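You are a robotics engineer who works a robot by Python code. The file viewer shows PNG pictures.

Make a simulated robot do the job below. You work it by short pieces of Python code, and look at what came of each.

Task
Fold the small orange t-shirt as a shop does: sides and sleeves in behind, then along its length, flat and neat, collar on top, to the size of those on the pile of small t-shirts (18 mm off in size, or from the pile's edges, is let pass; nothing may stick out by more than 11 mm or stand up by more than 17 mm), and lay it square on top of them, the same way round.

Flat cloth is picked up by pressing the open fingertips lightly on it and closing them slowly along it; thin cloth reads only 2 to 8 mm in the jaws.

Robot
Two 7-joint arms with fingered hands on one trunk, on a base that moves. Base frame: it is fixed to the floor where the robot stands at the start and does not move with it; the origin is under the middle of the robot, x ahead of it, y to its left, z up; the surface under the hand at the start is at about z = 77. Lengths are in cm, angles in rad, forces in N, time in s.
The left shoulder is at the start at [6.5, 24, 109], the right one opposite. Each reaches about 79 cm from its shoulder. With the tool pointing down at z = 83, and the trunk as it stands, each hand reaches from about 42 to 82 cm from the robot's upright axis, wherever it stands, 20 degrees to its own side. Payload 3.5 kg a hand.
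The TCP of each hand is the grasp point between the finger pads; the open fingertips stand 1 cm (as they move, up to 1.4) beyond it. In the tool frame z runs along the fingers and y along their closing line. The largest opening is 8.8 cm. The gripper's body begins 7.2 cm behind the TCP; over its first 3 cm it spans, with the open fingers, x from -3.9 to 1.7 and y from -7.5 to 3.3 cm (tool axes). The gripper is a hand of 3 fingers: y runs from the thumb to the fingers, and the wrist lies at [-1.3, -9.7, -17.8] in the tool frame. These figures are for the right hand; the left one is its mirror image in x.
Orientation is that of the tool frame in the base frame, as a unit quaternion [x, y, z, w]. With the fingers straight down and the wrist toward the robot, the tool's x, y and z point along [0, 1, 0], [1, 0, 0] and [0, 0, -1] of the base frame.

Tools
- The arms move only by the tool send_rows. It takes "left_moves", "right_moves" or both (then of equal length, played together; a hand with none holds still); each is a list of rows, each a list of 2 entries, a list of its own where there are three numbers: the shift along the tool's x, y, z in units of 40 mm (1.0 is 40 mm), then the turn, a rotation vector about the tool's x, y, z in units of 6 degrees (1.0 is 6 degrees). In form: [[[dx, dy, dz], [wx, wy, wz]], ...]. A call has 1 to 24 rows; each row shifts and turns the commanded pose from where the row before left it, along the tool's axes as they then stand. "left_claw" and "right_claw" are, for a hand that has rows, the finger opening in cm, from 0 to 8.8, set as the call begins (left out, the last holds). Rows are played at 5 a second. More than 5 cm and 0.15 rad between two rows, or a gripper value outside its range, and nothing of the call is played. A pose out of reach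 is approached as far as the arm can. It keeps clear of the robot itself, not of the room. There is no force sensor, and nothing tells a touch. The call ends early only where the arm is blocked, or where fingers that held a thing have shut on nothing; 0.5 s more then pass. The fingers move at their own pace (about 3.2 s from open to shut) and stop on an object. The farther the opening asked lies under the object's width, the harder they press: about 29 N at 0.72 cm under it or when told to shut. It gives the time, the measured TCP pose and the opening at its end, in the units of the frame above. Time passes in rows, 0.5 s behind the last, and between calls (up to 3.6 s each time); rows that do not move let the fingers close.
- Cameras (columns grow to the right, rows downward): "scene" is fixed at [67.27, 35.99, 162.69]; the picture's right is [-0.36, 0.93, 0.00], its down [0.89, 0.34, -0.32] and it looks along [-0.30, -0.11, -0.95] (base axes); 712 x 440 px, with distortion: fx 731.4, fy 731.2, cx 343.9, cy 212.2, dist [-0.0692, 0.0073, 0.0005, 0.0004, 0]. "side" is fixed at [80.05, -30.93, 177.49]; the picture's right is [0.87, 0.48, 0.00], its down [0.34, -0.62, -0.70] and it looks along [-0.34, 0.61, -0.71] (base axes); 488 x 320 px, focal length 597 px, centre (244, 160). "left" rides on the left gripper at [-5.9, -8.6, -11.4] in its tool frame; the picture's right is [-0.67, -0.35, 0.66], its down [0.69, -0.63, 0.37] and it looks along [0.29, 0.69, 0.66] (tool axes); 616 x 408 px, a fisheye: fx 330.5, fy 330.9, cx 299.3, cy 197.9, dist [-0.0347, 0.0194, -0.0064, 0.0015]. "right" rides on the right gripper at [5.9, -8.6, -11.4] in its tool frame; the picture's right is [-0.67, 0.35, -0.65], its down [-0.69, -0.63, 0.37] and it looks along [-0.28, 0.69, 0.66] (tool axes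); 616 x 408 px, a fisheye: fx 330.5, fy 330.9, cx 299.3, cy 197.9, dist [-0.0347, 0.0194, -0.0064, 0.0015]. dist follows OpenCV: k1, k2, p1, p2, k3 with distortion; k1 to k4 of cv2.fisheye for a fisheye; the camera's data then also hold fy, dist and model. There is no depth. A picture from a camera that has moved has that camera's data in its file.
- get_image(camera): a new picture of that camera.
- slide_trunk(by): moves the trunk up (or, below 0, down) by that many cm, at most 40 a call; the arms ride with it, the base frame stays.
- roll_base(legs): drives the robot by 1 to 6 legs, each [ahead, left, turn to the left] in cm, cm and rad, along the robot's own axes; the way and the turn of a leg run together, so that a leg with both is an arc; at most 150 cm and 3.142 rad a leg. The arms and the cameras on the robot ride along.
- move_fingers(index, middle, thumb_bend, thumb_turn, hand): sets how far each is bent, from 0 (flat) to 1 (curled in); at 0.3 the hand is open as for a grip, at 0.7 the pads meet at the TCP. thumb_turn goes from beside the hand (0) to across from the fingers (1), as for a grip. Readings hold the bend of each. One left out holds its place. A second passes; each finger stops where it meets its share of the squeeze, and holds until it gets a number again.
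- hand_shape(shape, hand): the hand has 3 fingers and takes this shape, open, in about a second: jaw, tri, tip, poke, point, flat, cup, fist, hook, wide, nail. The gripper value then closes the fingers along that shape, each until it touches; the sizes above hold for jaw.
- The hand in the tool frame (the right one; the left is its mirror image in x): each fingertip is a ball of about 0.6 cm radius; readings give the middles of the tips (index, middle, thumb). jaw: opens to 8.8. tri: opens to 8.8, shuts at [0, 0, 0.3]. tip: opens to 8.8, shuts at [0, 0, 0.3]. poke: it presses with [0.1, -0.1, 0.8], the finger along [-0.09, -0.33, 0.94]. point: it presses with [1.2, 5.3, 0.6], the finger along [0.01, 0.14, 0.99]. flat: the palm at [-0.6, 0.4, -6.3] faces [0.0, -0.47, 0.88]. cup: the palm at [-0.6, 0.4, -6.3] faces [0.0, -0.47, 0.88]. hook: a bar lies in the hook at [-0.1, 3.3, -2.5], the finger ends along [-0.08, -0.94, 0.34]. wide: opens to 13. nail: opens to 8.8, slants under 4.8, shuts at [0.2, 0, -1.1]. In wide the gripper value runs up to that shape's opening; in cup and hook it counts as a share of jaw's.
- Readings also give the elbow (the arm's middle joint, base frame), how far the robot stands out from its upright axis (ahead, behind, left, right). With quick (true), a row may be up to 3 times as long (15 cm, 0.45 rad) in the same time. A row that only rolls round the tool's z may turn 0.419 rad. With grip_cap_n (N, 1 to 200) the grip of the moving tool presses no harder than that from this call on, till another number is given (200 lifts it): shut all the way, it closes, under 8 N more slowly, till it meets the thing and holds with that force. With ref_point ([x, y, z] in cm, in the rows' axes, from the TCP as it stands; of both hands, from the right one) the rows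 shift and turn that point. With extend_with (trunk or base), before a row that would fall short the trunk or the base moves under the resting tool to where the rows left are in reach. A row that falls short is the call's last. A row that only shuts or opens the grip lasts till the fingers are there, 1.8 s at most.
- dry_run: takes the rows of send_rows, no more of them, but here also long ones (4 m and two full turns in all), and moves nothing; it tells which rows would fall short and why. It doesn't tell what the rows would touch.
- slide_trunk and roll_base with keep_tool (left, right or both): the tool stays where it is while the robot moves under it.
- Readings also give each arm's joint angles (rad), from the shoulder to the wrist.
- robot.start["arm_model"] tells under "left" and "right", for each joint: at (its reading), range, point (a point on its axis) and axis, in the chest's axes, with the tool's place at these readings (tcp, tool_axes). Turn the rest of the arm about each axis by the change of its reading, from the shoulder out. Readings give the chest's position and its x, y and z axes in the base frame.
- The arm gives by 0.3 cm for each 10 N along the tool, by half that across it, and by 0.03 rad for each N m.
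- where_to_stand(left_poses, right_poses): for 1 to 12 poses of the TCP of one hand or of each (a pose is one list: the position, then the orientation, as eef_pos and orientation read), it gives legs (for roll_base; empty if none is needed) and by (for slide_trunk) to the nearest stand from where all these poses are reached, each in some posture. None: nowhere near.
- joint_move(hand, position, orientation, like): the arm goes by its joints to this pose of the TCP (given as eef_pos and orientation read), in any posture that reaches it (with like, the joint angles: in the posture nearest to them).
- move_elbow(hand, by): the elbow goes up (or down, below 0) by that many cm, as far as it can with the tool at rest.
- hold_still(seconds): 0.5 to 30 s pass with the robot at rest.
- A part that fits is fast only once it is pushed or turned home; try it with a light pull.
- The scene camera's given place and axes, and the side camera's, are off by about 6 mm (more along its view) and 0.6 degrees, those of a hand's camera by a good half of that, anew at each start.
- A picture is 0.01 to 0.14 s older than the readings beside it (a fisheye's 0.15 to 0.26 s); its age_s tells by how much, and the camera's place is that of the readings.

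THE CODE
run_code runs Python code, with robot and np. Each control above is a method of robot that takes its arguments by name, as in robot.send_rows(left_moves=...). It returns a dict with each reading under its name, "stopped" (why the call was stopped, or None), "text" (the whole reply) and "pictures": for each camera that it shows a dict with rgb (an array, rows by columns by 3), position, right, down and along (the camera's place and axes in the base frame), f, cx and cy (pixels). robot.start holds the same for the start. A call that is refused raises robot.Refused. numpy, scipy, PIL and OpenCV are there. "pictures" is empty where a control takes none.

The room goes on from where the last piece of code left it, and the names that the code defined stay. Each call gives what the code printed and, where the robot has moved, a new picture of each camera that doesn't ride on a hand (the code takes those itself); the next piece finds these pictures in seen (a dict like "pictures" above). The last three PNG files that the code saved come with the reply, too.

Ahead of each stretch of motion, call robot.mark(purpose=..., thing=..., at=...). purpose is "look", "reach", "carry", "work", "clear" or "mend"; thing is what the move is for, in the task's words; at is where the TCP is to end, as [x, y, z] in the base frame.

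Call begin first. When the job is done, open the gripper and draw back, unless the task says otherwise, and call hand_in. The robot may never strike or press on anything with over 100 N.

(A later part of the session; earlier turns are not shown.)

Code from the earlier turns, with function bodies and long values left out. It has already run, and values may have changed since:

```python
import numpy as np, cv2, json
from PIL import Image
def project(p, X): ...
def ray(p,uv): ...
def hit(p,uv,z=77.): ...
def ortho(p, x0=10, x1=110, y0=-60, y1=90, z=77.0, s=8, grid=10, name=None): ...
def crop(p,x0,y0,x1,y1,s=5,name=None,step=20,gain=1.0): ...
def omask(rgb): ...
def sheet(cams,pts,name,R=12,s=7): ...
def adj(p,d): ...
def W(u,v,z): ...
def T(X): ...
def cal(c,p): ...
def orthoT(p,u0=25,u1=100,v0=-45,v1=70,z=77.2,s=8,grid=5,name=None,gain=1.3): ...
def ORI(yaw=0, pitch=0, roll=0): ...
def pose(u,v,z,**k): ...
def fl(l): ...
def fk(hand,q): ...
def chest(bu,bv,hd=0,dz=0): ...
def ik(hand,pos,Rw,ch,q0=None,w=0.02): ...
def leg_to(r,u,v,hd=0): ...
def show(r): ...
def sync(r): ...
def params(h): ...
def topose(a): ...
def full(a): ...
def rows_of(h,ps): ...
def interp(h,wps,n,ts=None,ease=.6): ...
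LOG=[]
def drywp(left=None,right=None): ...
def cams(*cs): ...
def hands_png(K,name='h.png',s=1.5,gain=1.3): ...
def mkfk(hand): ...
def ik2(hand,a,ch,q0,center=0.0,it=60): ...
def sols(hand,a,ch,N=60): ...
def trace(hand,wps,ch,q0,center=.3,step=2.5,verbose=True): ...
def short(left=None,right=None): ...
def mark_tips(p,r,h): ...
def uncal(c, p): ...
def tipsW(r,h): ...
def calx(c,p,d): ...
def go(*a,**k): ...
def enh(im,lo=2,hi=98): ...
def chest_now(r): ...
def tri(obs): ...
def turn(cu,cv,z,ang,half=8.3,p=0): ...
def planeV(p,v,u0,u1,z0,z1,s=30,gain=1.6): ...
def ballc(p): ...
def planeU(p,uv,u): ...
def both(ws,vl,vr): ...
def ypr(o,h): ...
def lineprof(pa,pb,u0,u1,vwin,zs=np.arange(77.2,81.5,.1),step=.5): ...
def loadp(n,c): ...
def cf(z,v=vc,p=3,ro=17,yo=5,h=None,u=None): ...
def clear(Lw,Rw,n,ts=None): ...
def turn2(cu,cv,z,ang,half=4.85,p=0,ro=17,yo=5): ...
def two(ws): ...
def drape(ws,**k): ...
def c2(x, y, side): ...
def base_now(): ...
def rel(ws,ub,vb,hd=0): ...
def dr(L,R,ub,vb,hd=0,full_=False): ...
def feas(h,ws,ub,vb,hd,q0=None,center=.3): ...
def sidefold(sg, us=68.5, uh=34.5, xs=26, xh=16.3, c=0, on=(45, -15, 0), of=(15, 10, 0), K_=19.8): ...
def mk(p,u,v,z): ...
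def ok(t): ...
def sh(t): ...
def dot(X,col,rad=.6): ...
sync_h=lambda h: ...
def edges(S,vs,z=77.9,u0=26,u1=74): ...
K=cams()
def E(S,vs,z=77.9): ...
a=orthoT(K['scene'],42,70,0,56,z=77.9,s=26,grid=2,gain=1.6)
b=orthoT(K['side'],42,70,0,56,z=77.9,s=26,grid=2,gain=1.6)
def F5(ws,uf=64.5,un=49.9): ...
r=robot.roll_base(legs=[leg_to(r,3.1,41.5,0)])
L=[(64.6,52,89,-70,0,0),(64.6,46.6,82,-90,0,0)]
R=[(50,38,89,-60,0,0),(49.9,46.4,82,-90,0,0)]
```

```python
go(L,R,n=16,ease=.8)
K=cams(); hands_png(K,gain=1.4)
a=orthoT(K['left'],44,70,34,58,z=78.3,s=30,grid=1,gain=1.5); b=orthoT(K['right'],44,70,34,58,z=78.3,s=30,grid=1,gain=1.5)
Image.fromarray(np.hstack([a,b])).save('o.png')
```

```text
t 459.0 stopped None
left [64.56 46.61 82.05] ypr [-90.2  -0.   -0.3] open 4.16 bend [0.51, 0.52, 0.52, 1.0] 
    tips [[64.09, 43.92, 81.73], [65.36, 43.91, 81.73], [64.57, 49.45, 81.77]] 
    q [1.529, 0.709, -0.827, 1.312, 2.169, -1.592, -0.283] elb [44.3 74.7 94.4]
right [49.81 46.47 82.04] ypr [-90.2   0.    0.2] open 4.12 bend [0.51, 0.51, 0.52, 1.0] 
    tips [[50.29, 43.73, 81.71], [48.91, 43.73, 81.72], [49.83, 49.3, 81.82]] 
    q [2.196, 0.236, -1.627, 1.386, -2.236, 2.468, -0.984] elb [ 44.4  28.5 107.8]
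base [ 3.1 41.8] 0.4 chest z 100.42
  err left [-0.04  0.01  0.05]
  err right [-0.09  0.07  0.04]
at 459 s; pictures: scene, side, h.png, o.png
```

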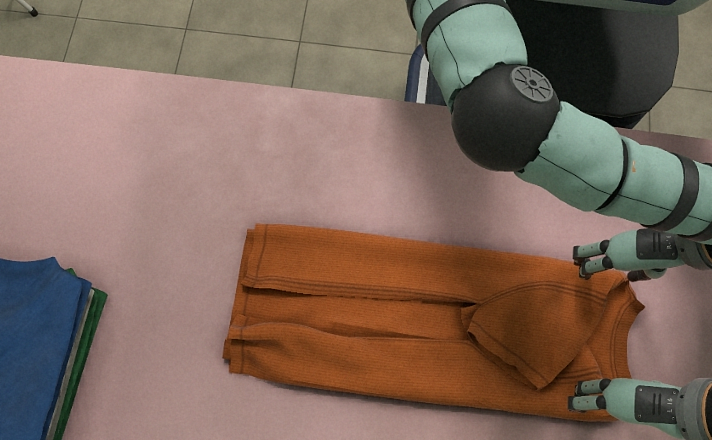

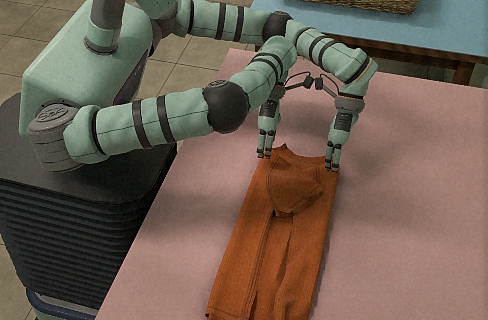

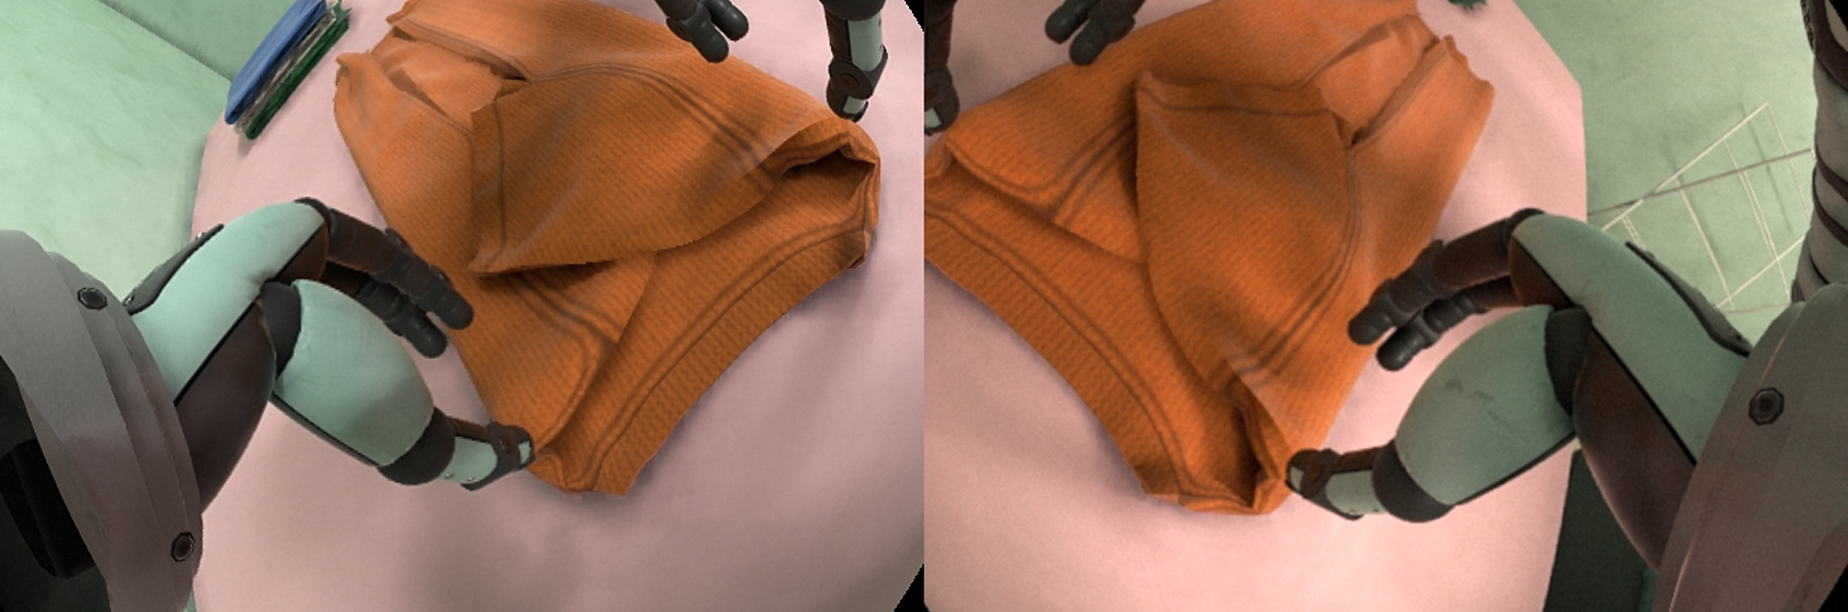

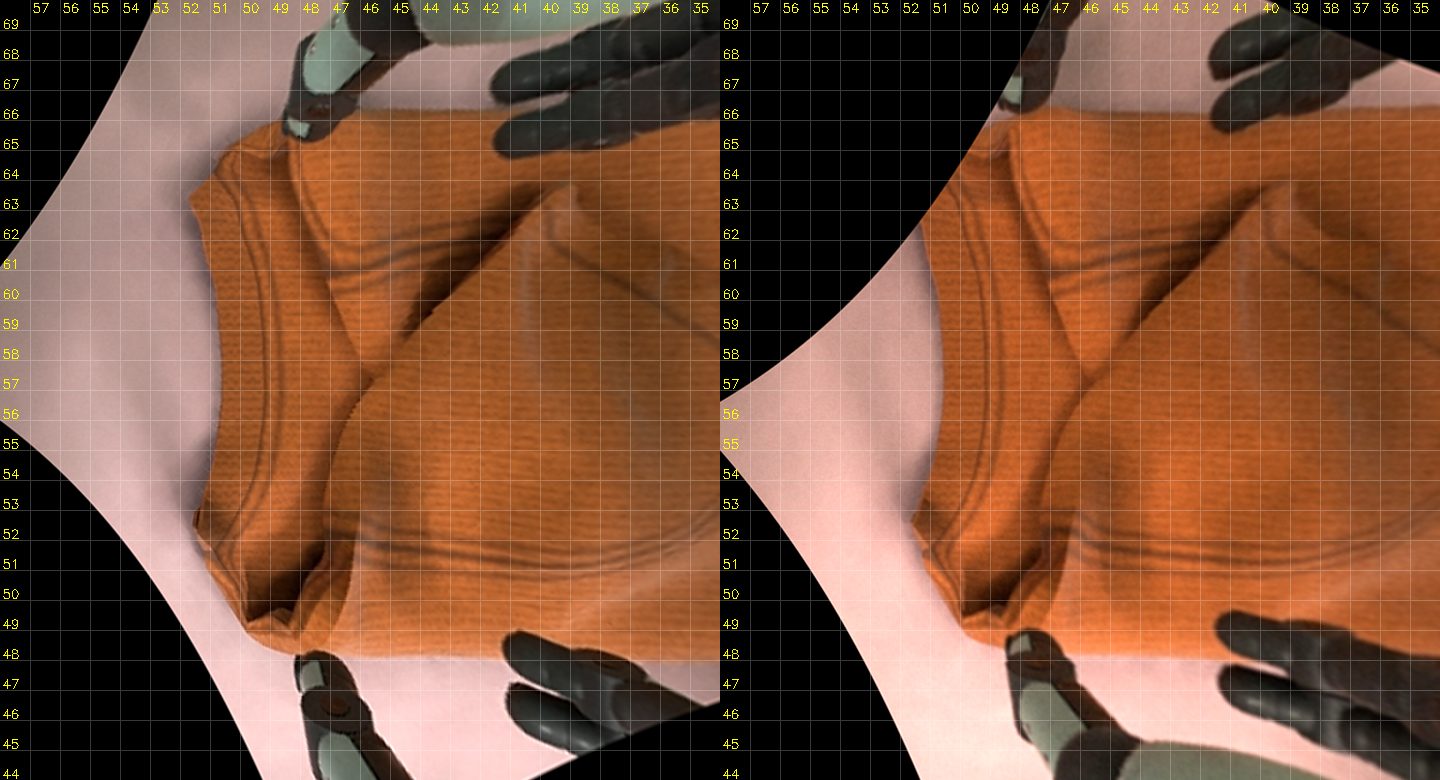

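```python
sync(r)
go([(64.55,46.05,78.2,-90,0,0)],[(49.95,45.9,78.2,-90,0,0)],n=7,ease=.9)
K=cams('left','right'); hands_png(K,gain=1.4)
```

```text
t 460.9 stopped None
left [64.56 46.04 78.37] ypr [-89.9   0.2  -0.3] open 4.16 bend [0.51, 0.52, 0.5, 1.0] 
    tips [[64.1, 43.35, 78.06], [65.46, 43.44, 78.09], [64.56, 48.88, 78.08]] 
    q [1.468, 0.668, -0.831, 1.29, 2.098, -1.532, -0.34] elb [43.9 74.2 92.2]
right [49.89 45.88 78.31] ypr [-89.7   0.    0.3] open 4.12 bend [0.51, 0.51, 0.51, 1.0] 
    tips [[50.23, 43.29, 78.0], [49.0, 43.14, 77.99], [49.89, 48.72, 78.09]] 
    q [2.114, 0.222, -1.648, 1.395, -2.265, 2.403, -0.922] elb [ 44.9  28.3 105.2]
base [ 3.1 41.8] 0.4 chest z 100.46
  err left [ 0.01 -0.01  0.17]
  err right [-0.06 -0.02  0.11]
at 461 s; pictures: scene, side, h.png
```

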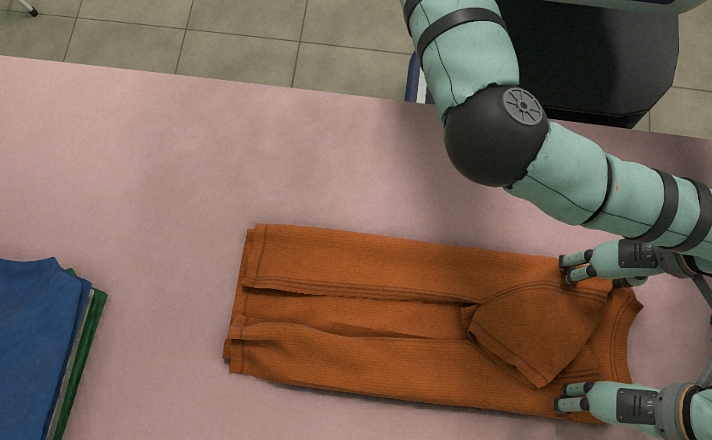

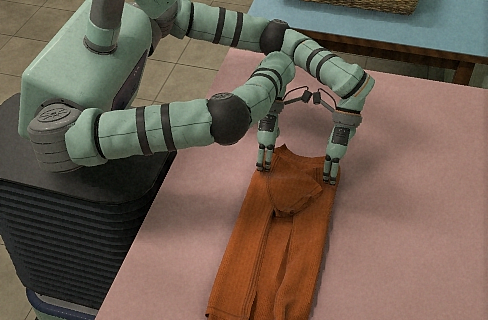

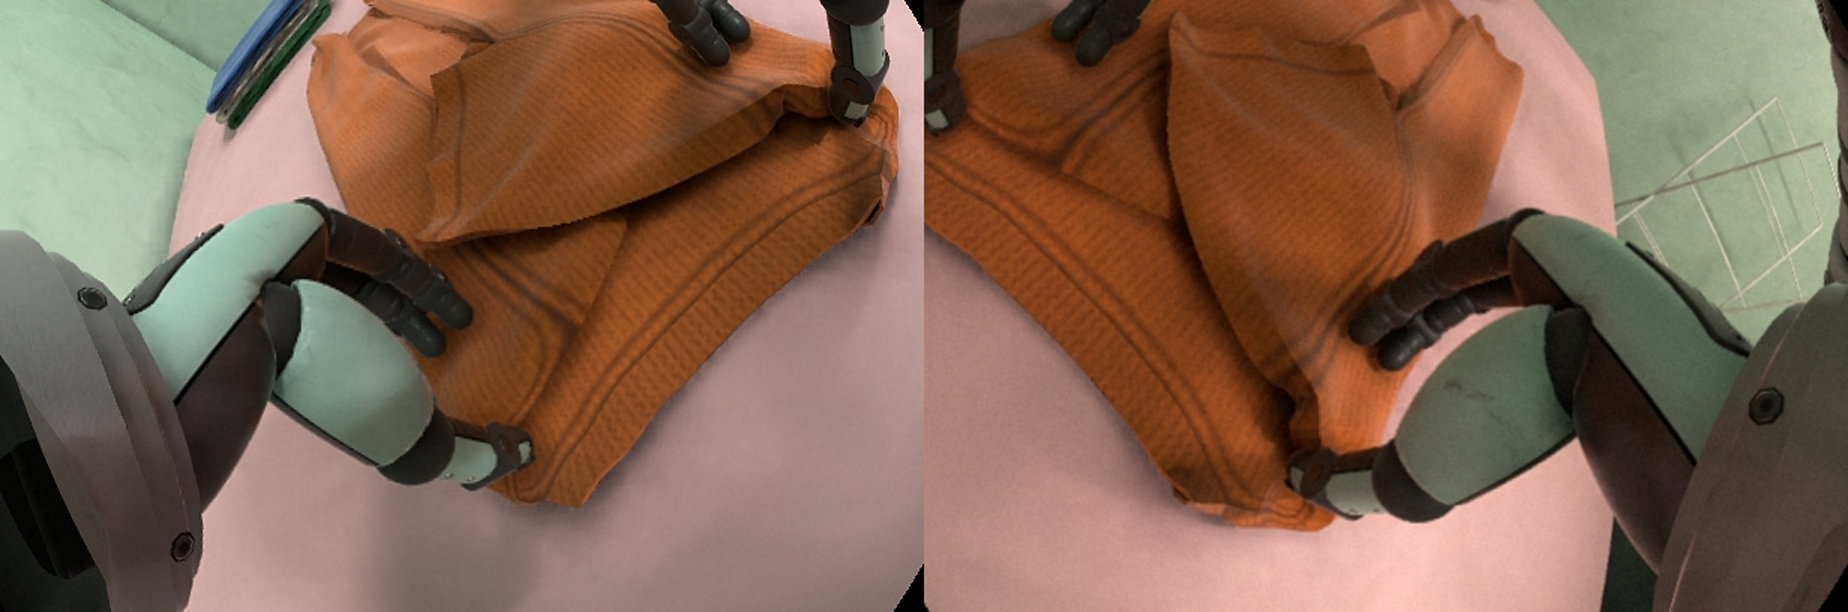

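```python
go([(64.55,44.0,78.2,-90,0,0)],[(49.95,43.85,78.15,-90,0,0)],n=8,ease=0,hold=4,left_claw=0,right_claw=0)
K=cams(); hands_png(K,gain=1.5); crop(K['side'],230,110,370,230,s=7,gain=1.7,name='c.png');
```

```text
t 463.7 stopped None
left [64.54 43.91 78.39] ypr [-90.1   0.1  -0.2] open 0.0 bend [0.7, 0.71, 0.68, 1.0] 
    tips [[64.09, 43.8, 78.0], [65.4, 43.73, 78.07], [64.55, 44.94, 78.07]] 
    q [1.494, 0.618, -0.845, 1.26, 2.073, -1.522, -0.323] elb [44.5 72.6 92.3]
right [49.92 43.8  78.28] ypr [-89.6  -0.1   0.5] open 0.0 bend [0.7, 0.71, 0.69, 1.0] 
    tips [[50.43, 43.52, 77.98], [48.9, 43.43, 77.94], [49.96, 44.75, 77.92]] 
    q [2.1, 0.293, -1.648, 1.487, -2.269, 2.388, -0.89] elb [ 45.6  26.2 105.4]
base [ 3.1 41.8] 0.4 chest z 100.44
  err left [-0.01 -0.09  0.19]
  err right [-0.03 -0.05  0.13]
at 464 s; pictures: scene, side, h.png, c.png
```

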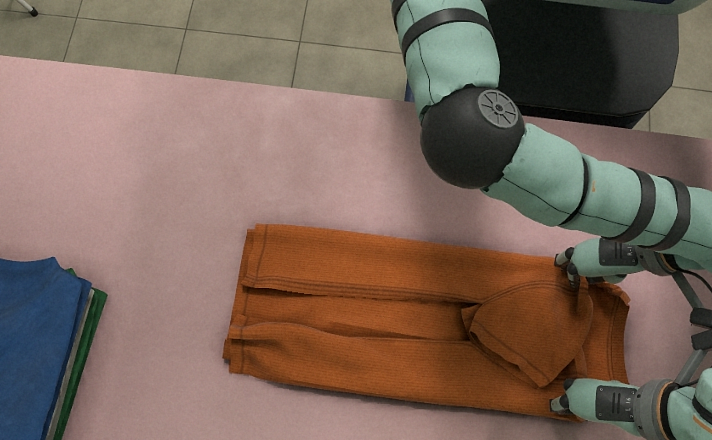

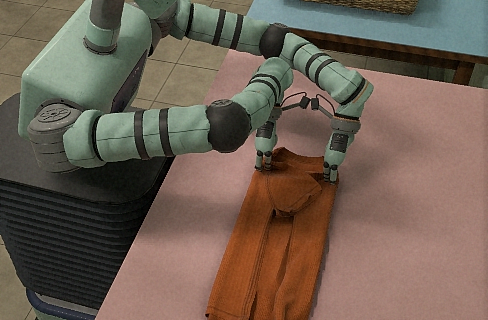

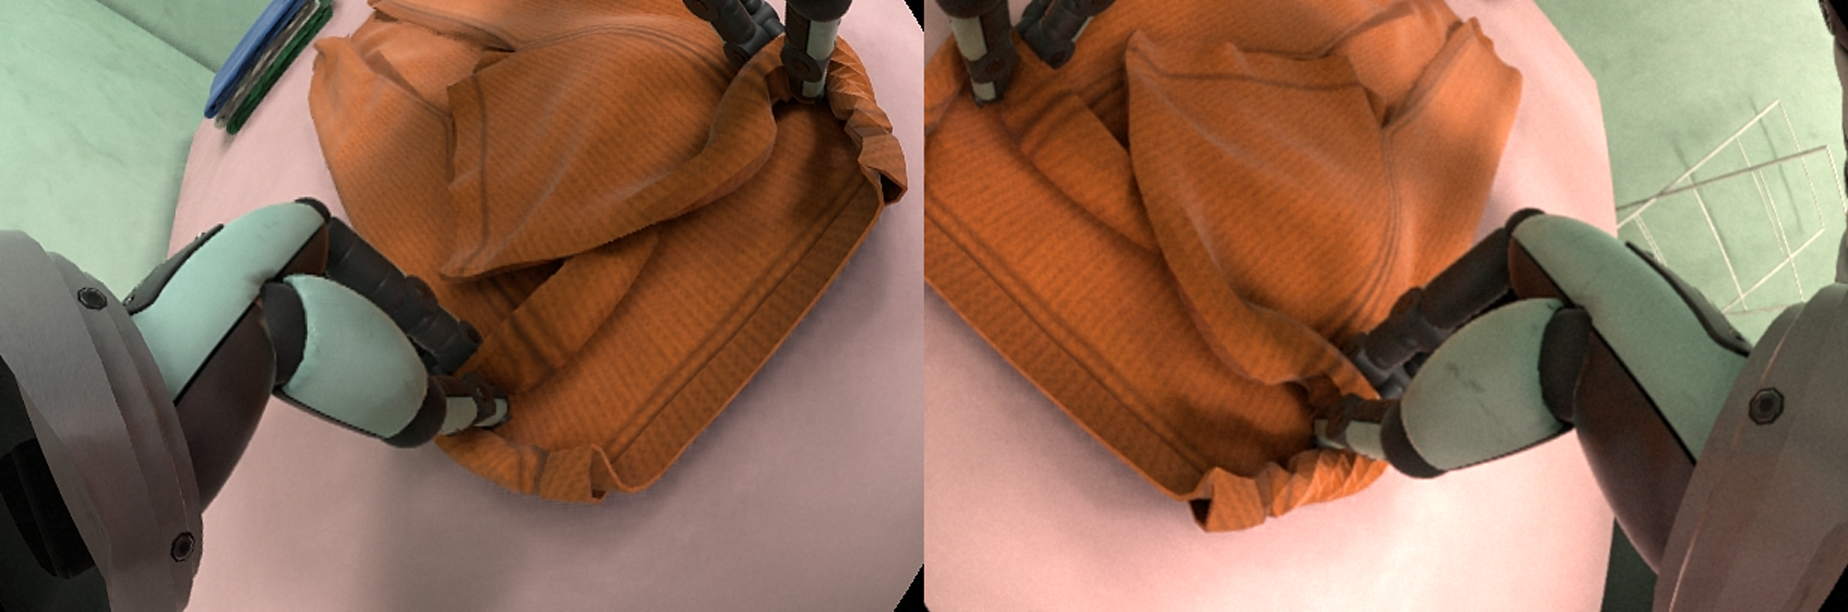

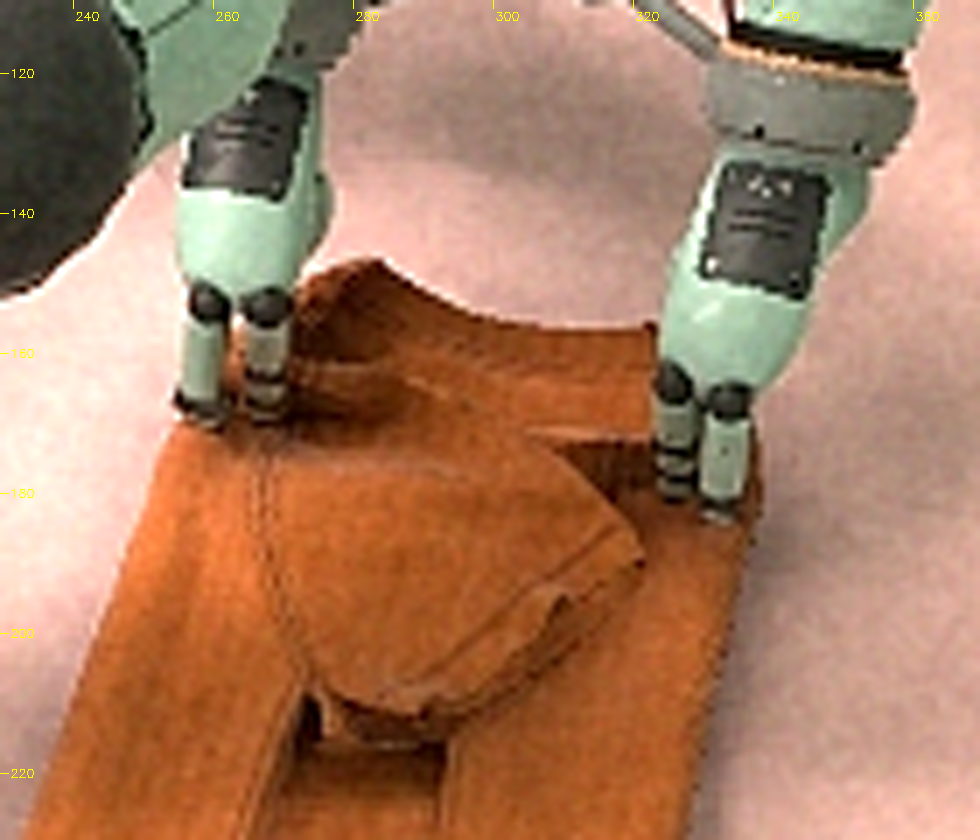

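```python
ws=[(43.2,80.2),(36,87.2),(29.5,93.3),(26.5,95.0)]
L=[(64.65,v,z,-90,0,0) for v,z in ws]; R=[(49.85,v,z,-90,0,0) for v,z in ws]
print(sh(short(L,R))); mk('work',64.65,10,80.3)
go(L,R,n=16,ease=.7)
K=cams(); hands_png(K,gain=1.5); crop(K['side'],190,90,370,320,s=4,gain=1.7,name='c.png');
```

```text
ok
t 467.3 stopped None
left [64.64 26.22 94.97] ypr [-90.2  -0.4  -0.1] open 0.0 bend [0.7, 0.71, 0.68, 1.0] 
    tips [[64.18, 26.11, 94.58], [65.68, 25.96, 94.62], [64.8, 27.3, 94.62]] 
    q [2.08, 0.133, -0.831, 0.517, 2.189, -1.677, -0.25] elb [ 44.   53.6 105.7]
right [49.95 26.21 94.95] ypr [-89.7   0.    0.2] open 0.0 bend [0.7, 0.71, 0.69, 1.0] 
    tips [[50.45, 25.94, 94.65], [49.05, 25.95, 94.63], [49.99, 27.16, 94.59]] 
    q [2.489, 0.958, -1.763, 1.951, -2.14, 2.489, -1.215] elb [ 39.3   9.3 119.3]
base [ 3.1 41.8] 0.4 chest z 100.44
  err left [-0.01 -0.28 -0.03]
  err right [ 0.1  -0.29 -0.05]
at 468 s; pictures: scene, side, h.png, c.png
```

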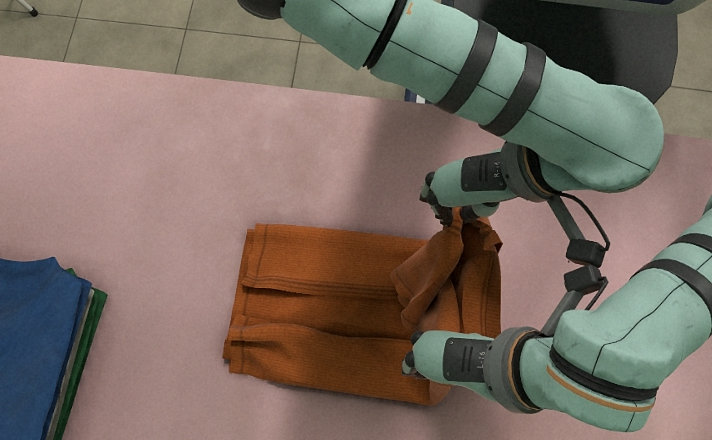

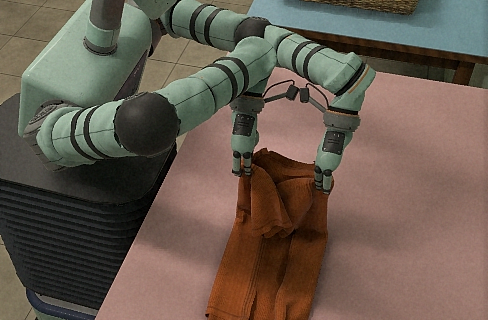

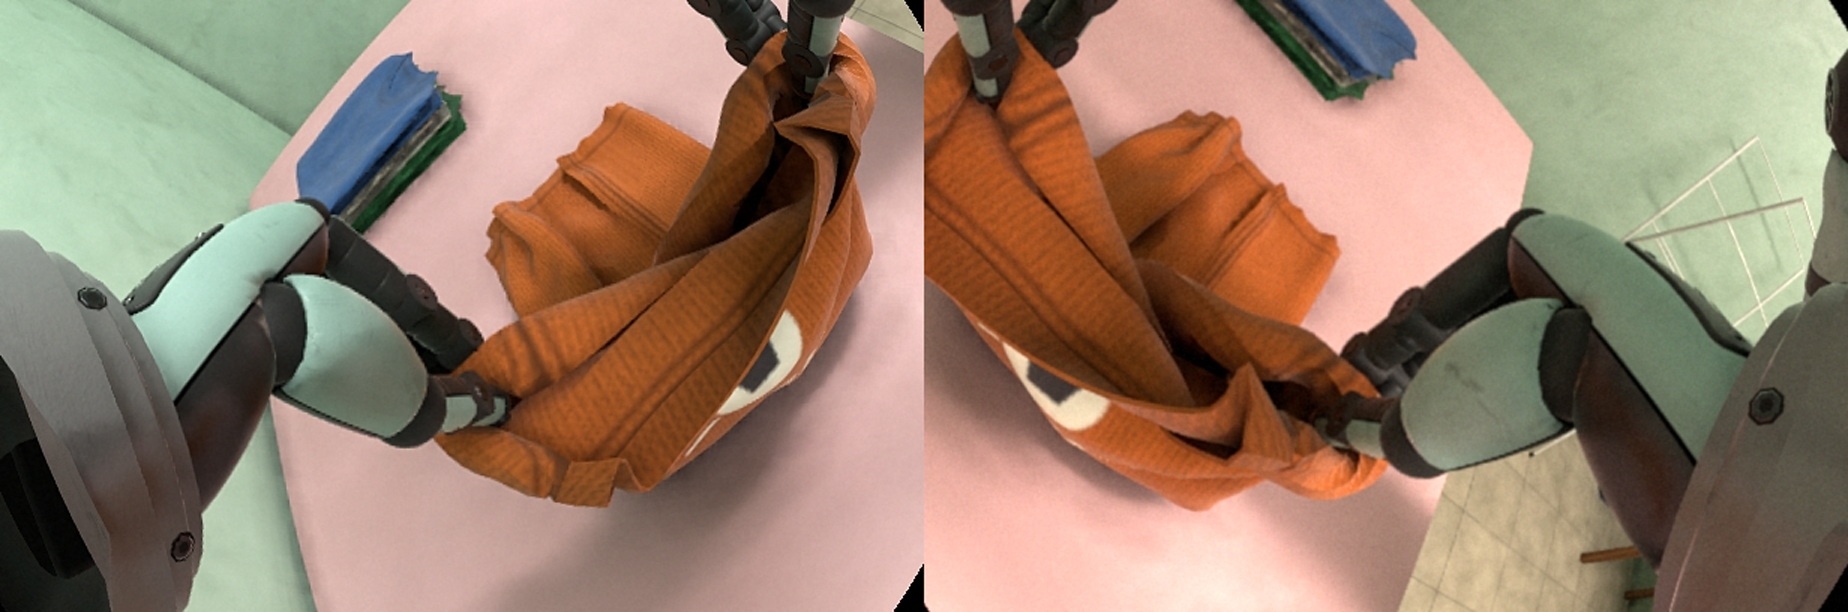

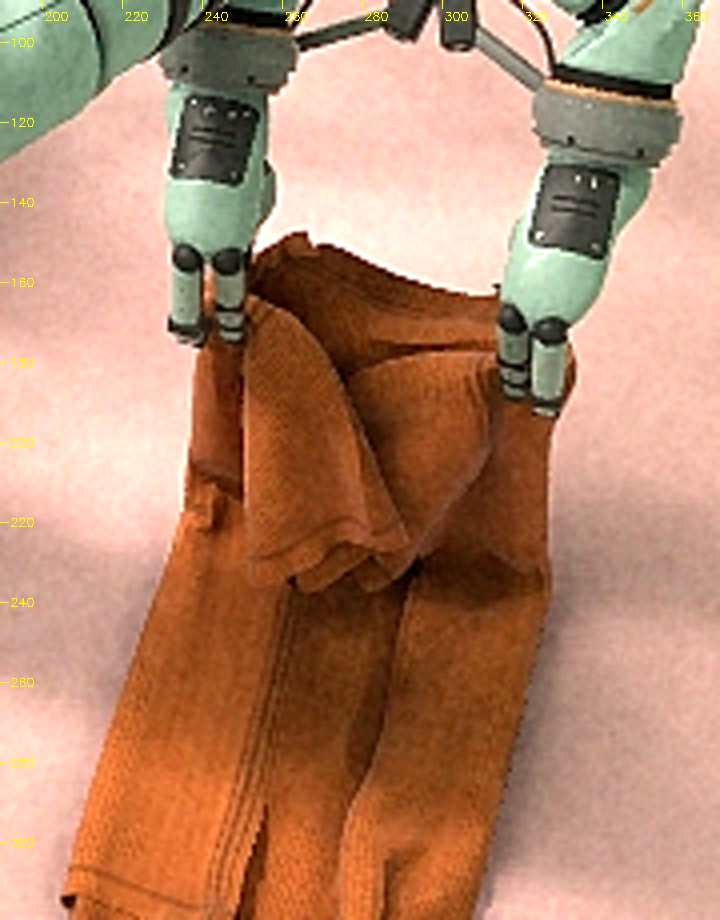

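```python
r=robot.roll_base(legs=[leg_to(r,3.3,22,0)],keep_tool='both'); LOG.append(r); sync(r); show(r); print(r['text'][-300:])
ws=[(22,92.2),(16,86.6),(11.2,81.7)]
L=[(64.65,v,z,-90,0,0) for v,z in ws]; R=[(49.85,v,z,-90,0,0) for v,z in ws]
print(sh(short(L+[(64.65,2,80.6,-90,10,0)],R+[(49.85,2,80.6,-90,10,0)])))
K=cams(); hands_png(K,gain=1.5); crop(K['side'],190,90,370,320,s=4,gain=1.7,name='c.png');
```

```text
t 472.3 stopped None
left [64.6  26.24 95.  ] ypr [-90.1  -0.   -0.1] open 0.0 bend [0.7, 0.71, 0.68, 1.0] 
    tips [[64.15, 26.13, 94.61], [65.65, 25.99, 94.65], [64.65, 27.31, 94.67]] 
    q [1.768, 0.744, -0.787, 1.244, 2.381, -1.81, -0.091] elb [ 45.7  53.4 101.7]
right [49.91 26.25 94.9 ] ypr [-89.7   0.2   0.3] open 0.0 bend [0.7, 0.71, 0.69, 1.0] 
    tips [[50.41, 25.98, 94.6], [49.01, 25.99, 94.58], [49.95, 27.2, 94.54]] 
    q [2.543, 0.302, -1.719, 1.314, -2.042, 2.58, -1.262] elb [ 40.1   8.7 117.9]
base [ 3.2 21.5] -0.4 chest z 100.45
.58, -1.262]
right_elbow: [37.0, 17.8, 117.9]
trunk travel left (down, up): [-9.6, 35.8]
robot x, y, heading: [-1.92, 21.63, 0.229]
stands out: [68.0, 25.0, 40.0, 30.0]
chest position: [5.43, 23.69, 100.45]
chest axes: [[0.9164, 0.2195, -0.3348], [-0.2332, 0.9724, -0.0009], [0.3254, 0.0789, 0.9423]]
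ok
at 473 s; pictures: scene, side, h.png, c.png
```

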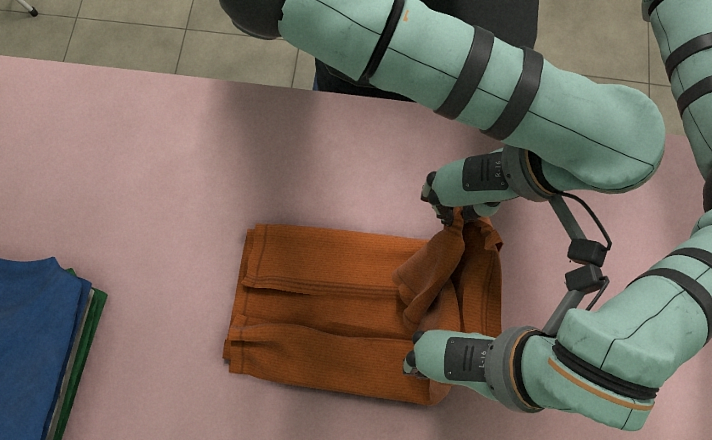

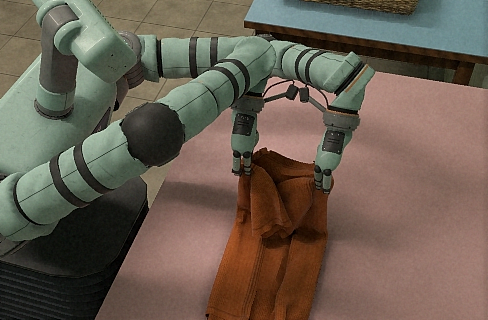

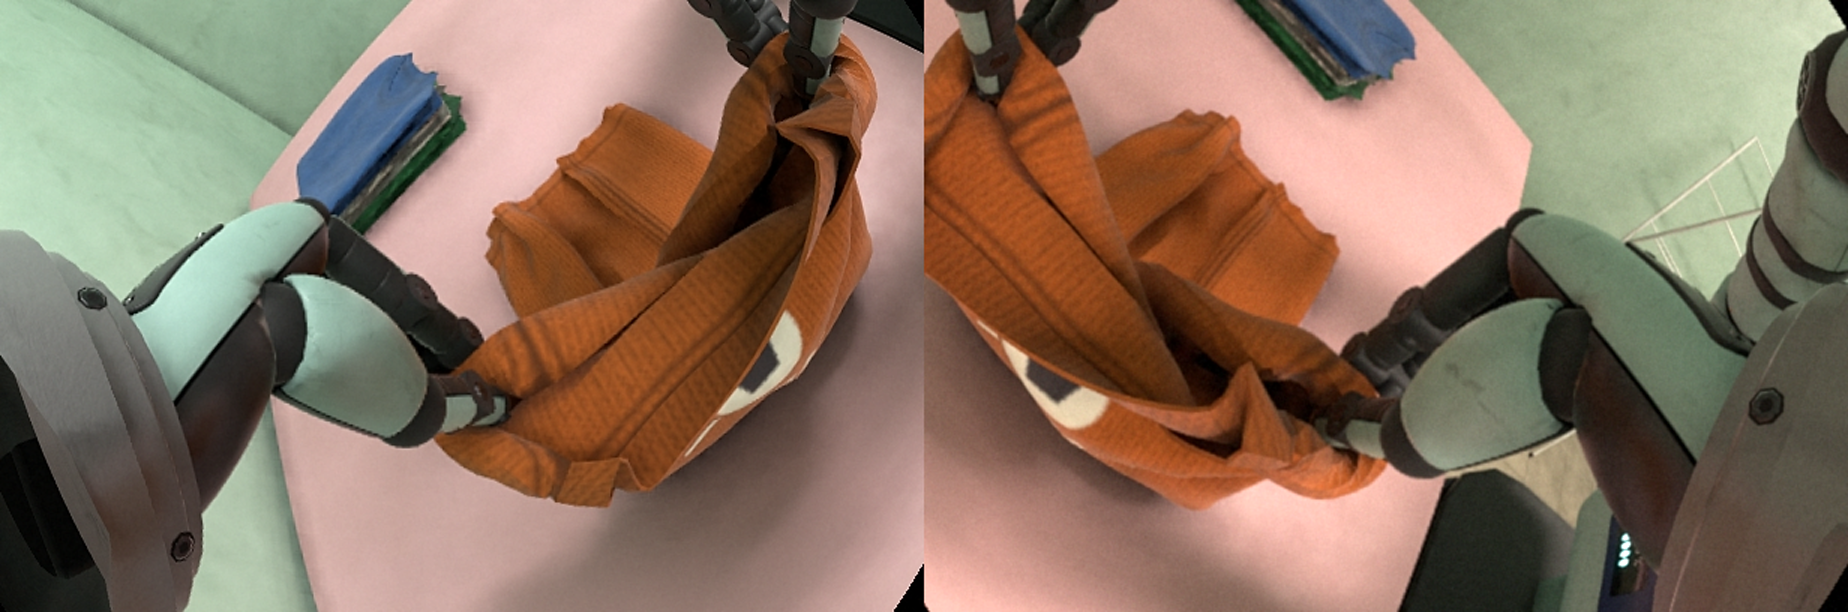

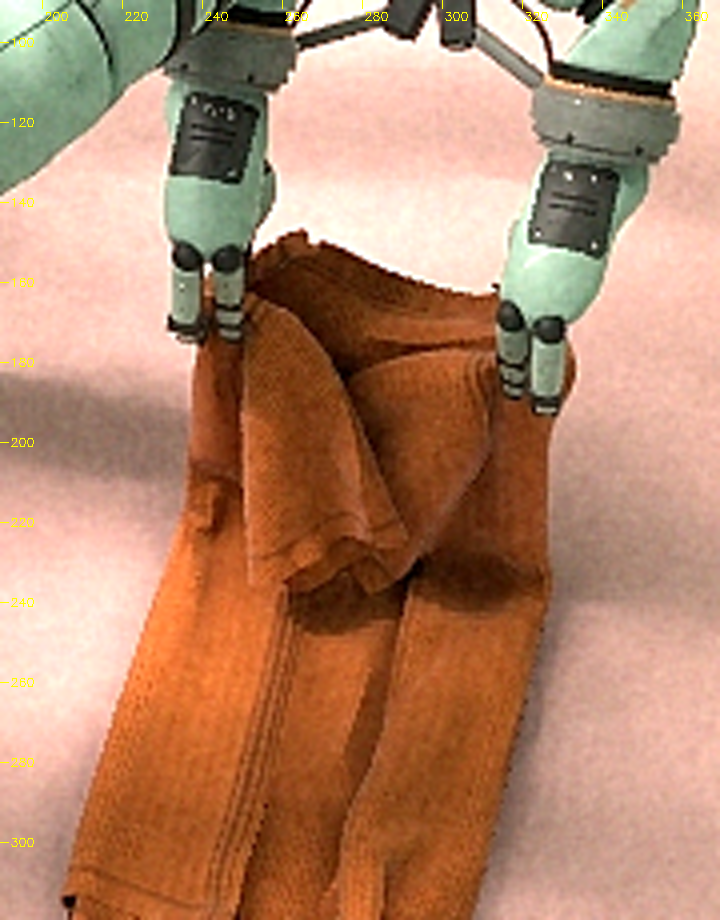

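```python
go(L,R,n=18,ease=.6)
K=cams(); hands_png(K,gain=1.5); crop(K['side'],170,150,370,320,s=5,gain=1.7,name='c.png')
orthoT(K['scene'],42,72,-4,36,z=78.5,s=26,grid=2,gain=1.6,name='o.png');
```

```text
t 477.2 stopped None
left [64.67 11.13 81.63] ypr [-90.2  -0.1   0.2] open 0.0 bend [0.7, 0.71, 0.68, 1.0] 
    tips [[64.22, 11.02, 81.24], [65.72, 10.88, 81.28], [64.72, 12.2, 81.3]] 
    q [1.693, 0.314, -0.881, 0.983, 1.984, -1.484, -0.25] elb [46.2 41.8 95.4]
right [49.87 11.15 81.7 ] ypr [-89.8  -0.2   0.3] open 0.0 bend [0.7, 0.71, 0.69, 1.0] 
    tips [[50.37, 10.87, 81.4], [48.97, 10.88, 81.38], [49.91, 12.1, 81.34]] 
    q [2.136, 0.714, -1.686, 1.916, -2.234, 2.33, -0.855] elb [ 45.3  -6.1 109.8]
base [ 3.2 21.5] -0.4 chest z 100.49
  err left [ 0.02 -0.07 -0.07]
  err right [ 0.02 -0.05  0.  ]
at 479 s; pictures: scene, side, h.png, c.png, o.png
```

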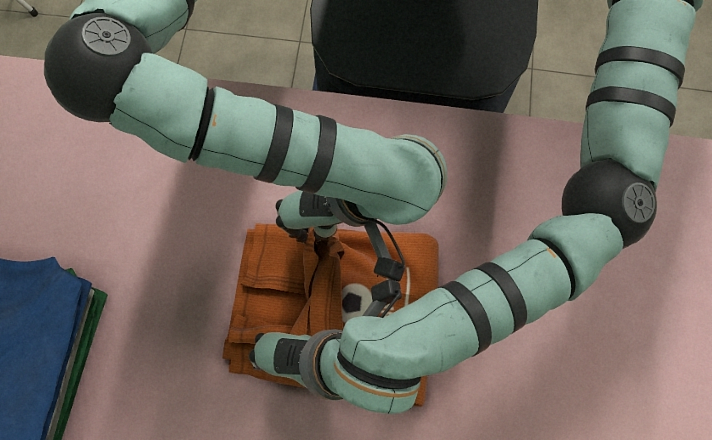

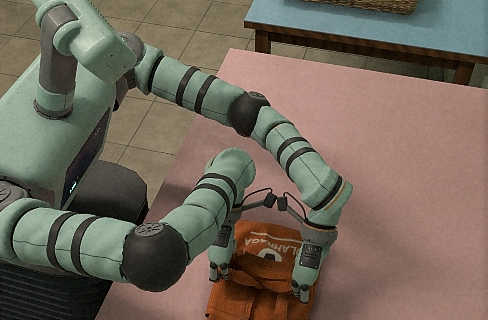

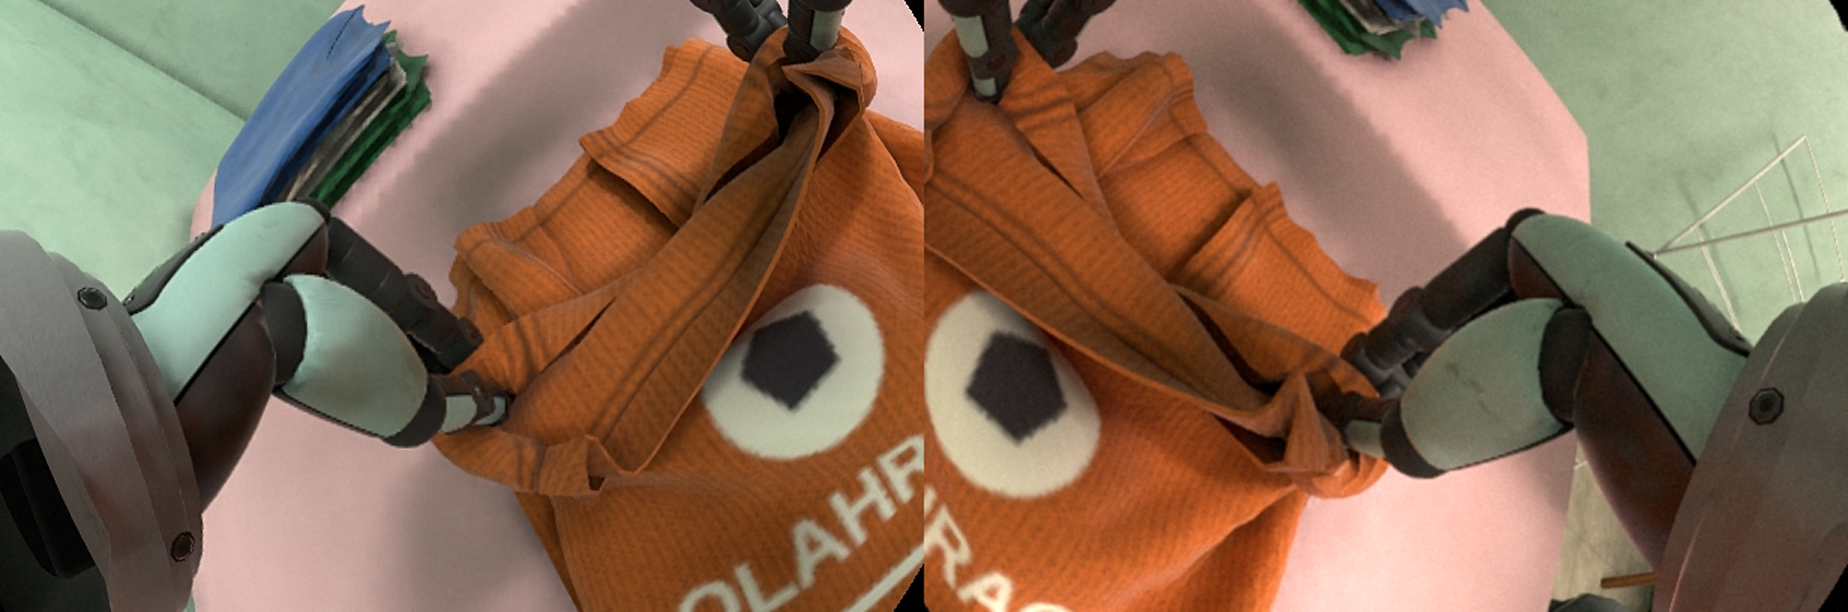

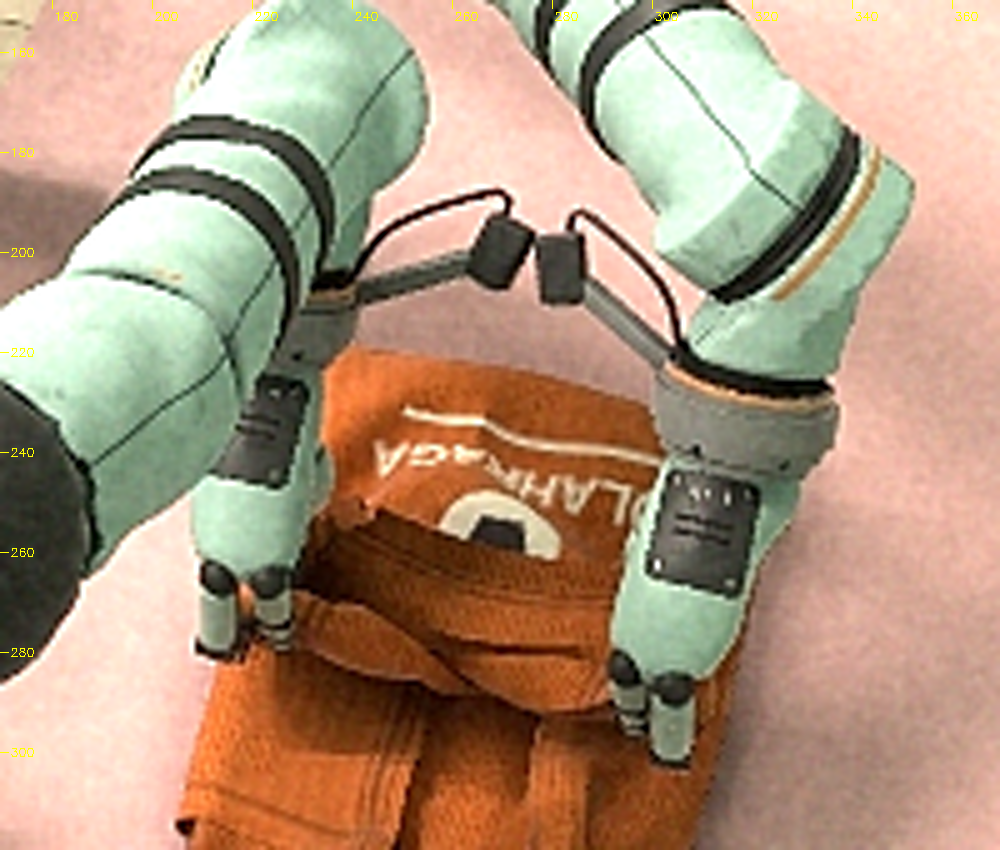

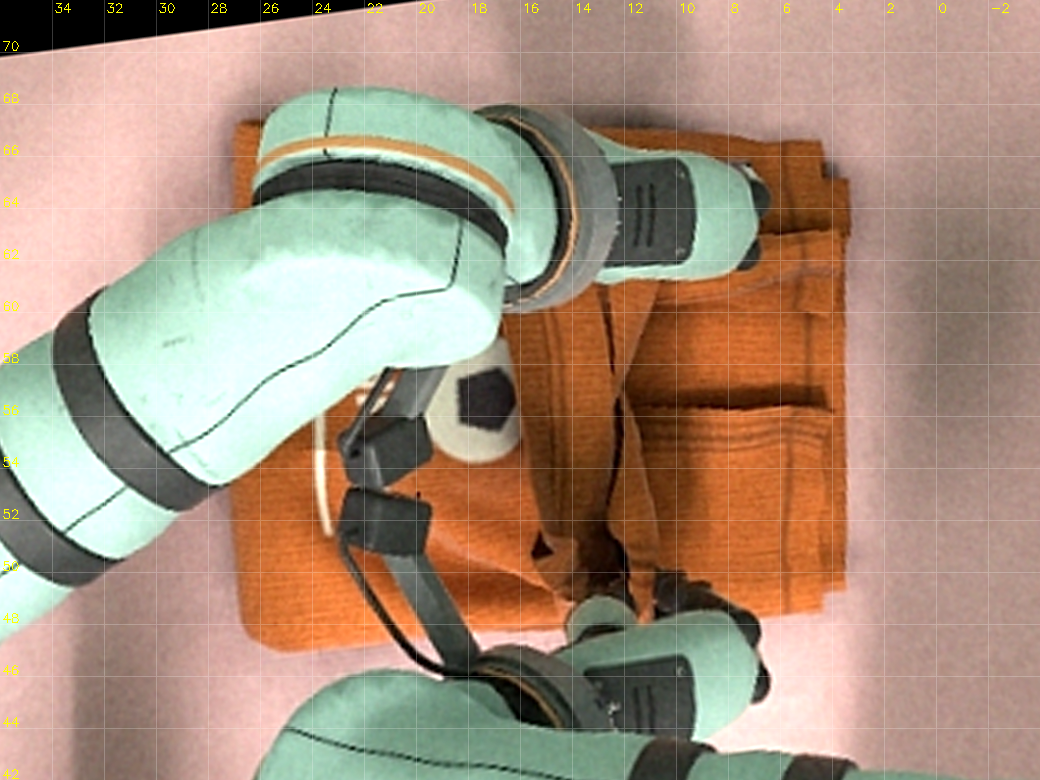

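```python
print(params('left'), params('right'))
```

```text
[ 64.65  11.2   81.7  -90.    -0.     0.  ] [ 49.85  11.2   81.7  -90.    -0.     0.  ]
at 479 s; pictures: none, as the robot has not moved
```

```python
K=cams()
hands_png(K,'h.png')
orthoT(K['scene'],40,76,-8,34,z=78.2,s=18,grid=2,name='o.png')
Image.fromarray(cv2.resize(np.clip(K['side']['rgb']*1.3,0,255).astype(np.uint8),None,fx=2.5,fy=2.5,interpolation=cv2.INTER_CUBIC)).save('s.png')
print(r['text'])
```

```text
t: 477.2
left_eef_pos: [60.28, 25.92, 81.63]
left_orientation: [0.993, 0.116, 0.002, -0.001]
left_opening: 0.0
left_shape: jaw
left_bend: [0.7, 0.71, 0.68, 1.0]
left_fingertips: [[-0.45, 0.11, 0.39], [1.05, 0.25, 0.35], [0.05, -1.07, 0.33]]
left_joint angles: [1.693, 0.314, -0.881, 0.983, 1.984, -1.484, -0.25]
left_elbow: [35.2, 51.4, 95.4]
right_eef_pos: [45.89, 22.48, 81.7]
right_orientation: [0.993, 0.119, 0.002, -0.002]
right_opening: 0.0
right_shape: jaw
right_bend: [0.7, 0.71, 0.69, 1.0]
right_fingertips: [[0.5, 0.28, 0.3], [-0.9, 0.26, 0.32], [0.04, -0.95, 0.36]]
right_joint angles: [2.136, 0.714, -1.686, 1.916, -2.234, 2.33, -0.855]
right_elbow: [45.5, 4.7, 109.8]
left joints allow a turn about the tool's z of: [0.349, -0.524]
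right joints allow a turn about the tool's z of: [0.698, -2.618]
trunk travel left (down, up): [-9.6, 35.8]
robot x, y, heading: [-1.93, 21.65, 0.229]
stands out: [68.0, 25.0, 30.0, 34.0]
chest position: [5.45, 23.6, 100.49]
chest axes: [[0.9164, 0.2199, -0.3344], [-0.2332, 0.9724, 0.0003], [0.3252, 0.0778, 0.9424]]
at 481 s; pictures: h.png, o.png, s.png
```

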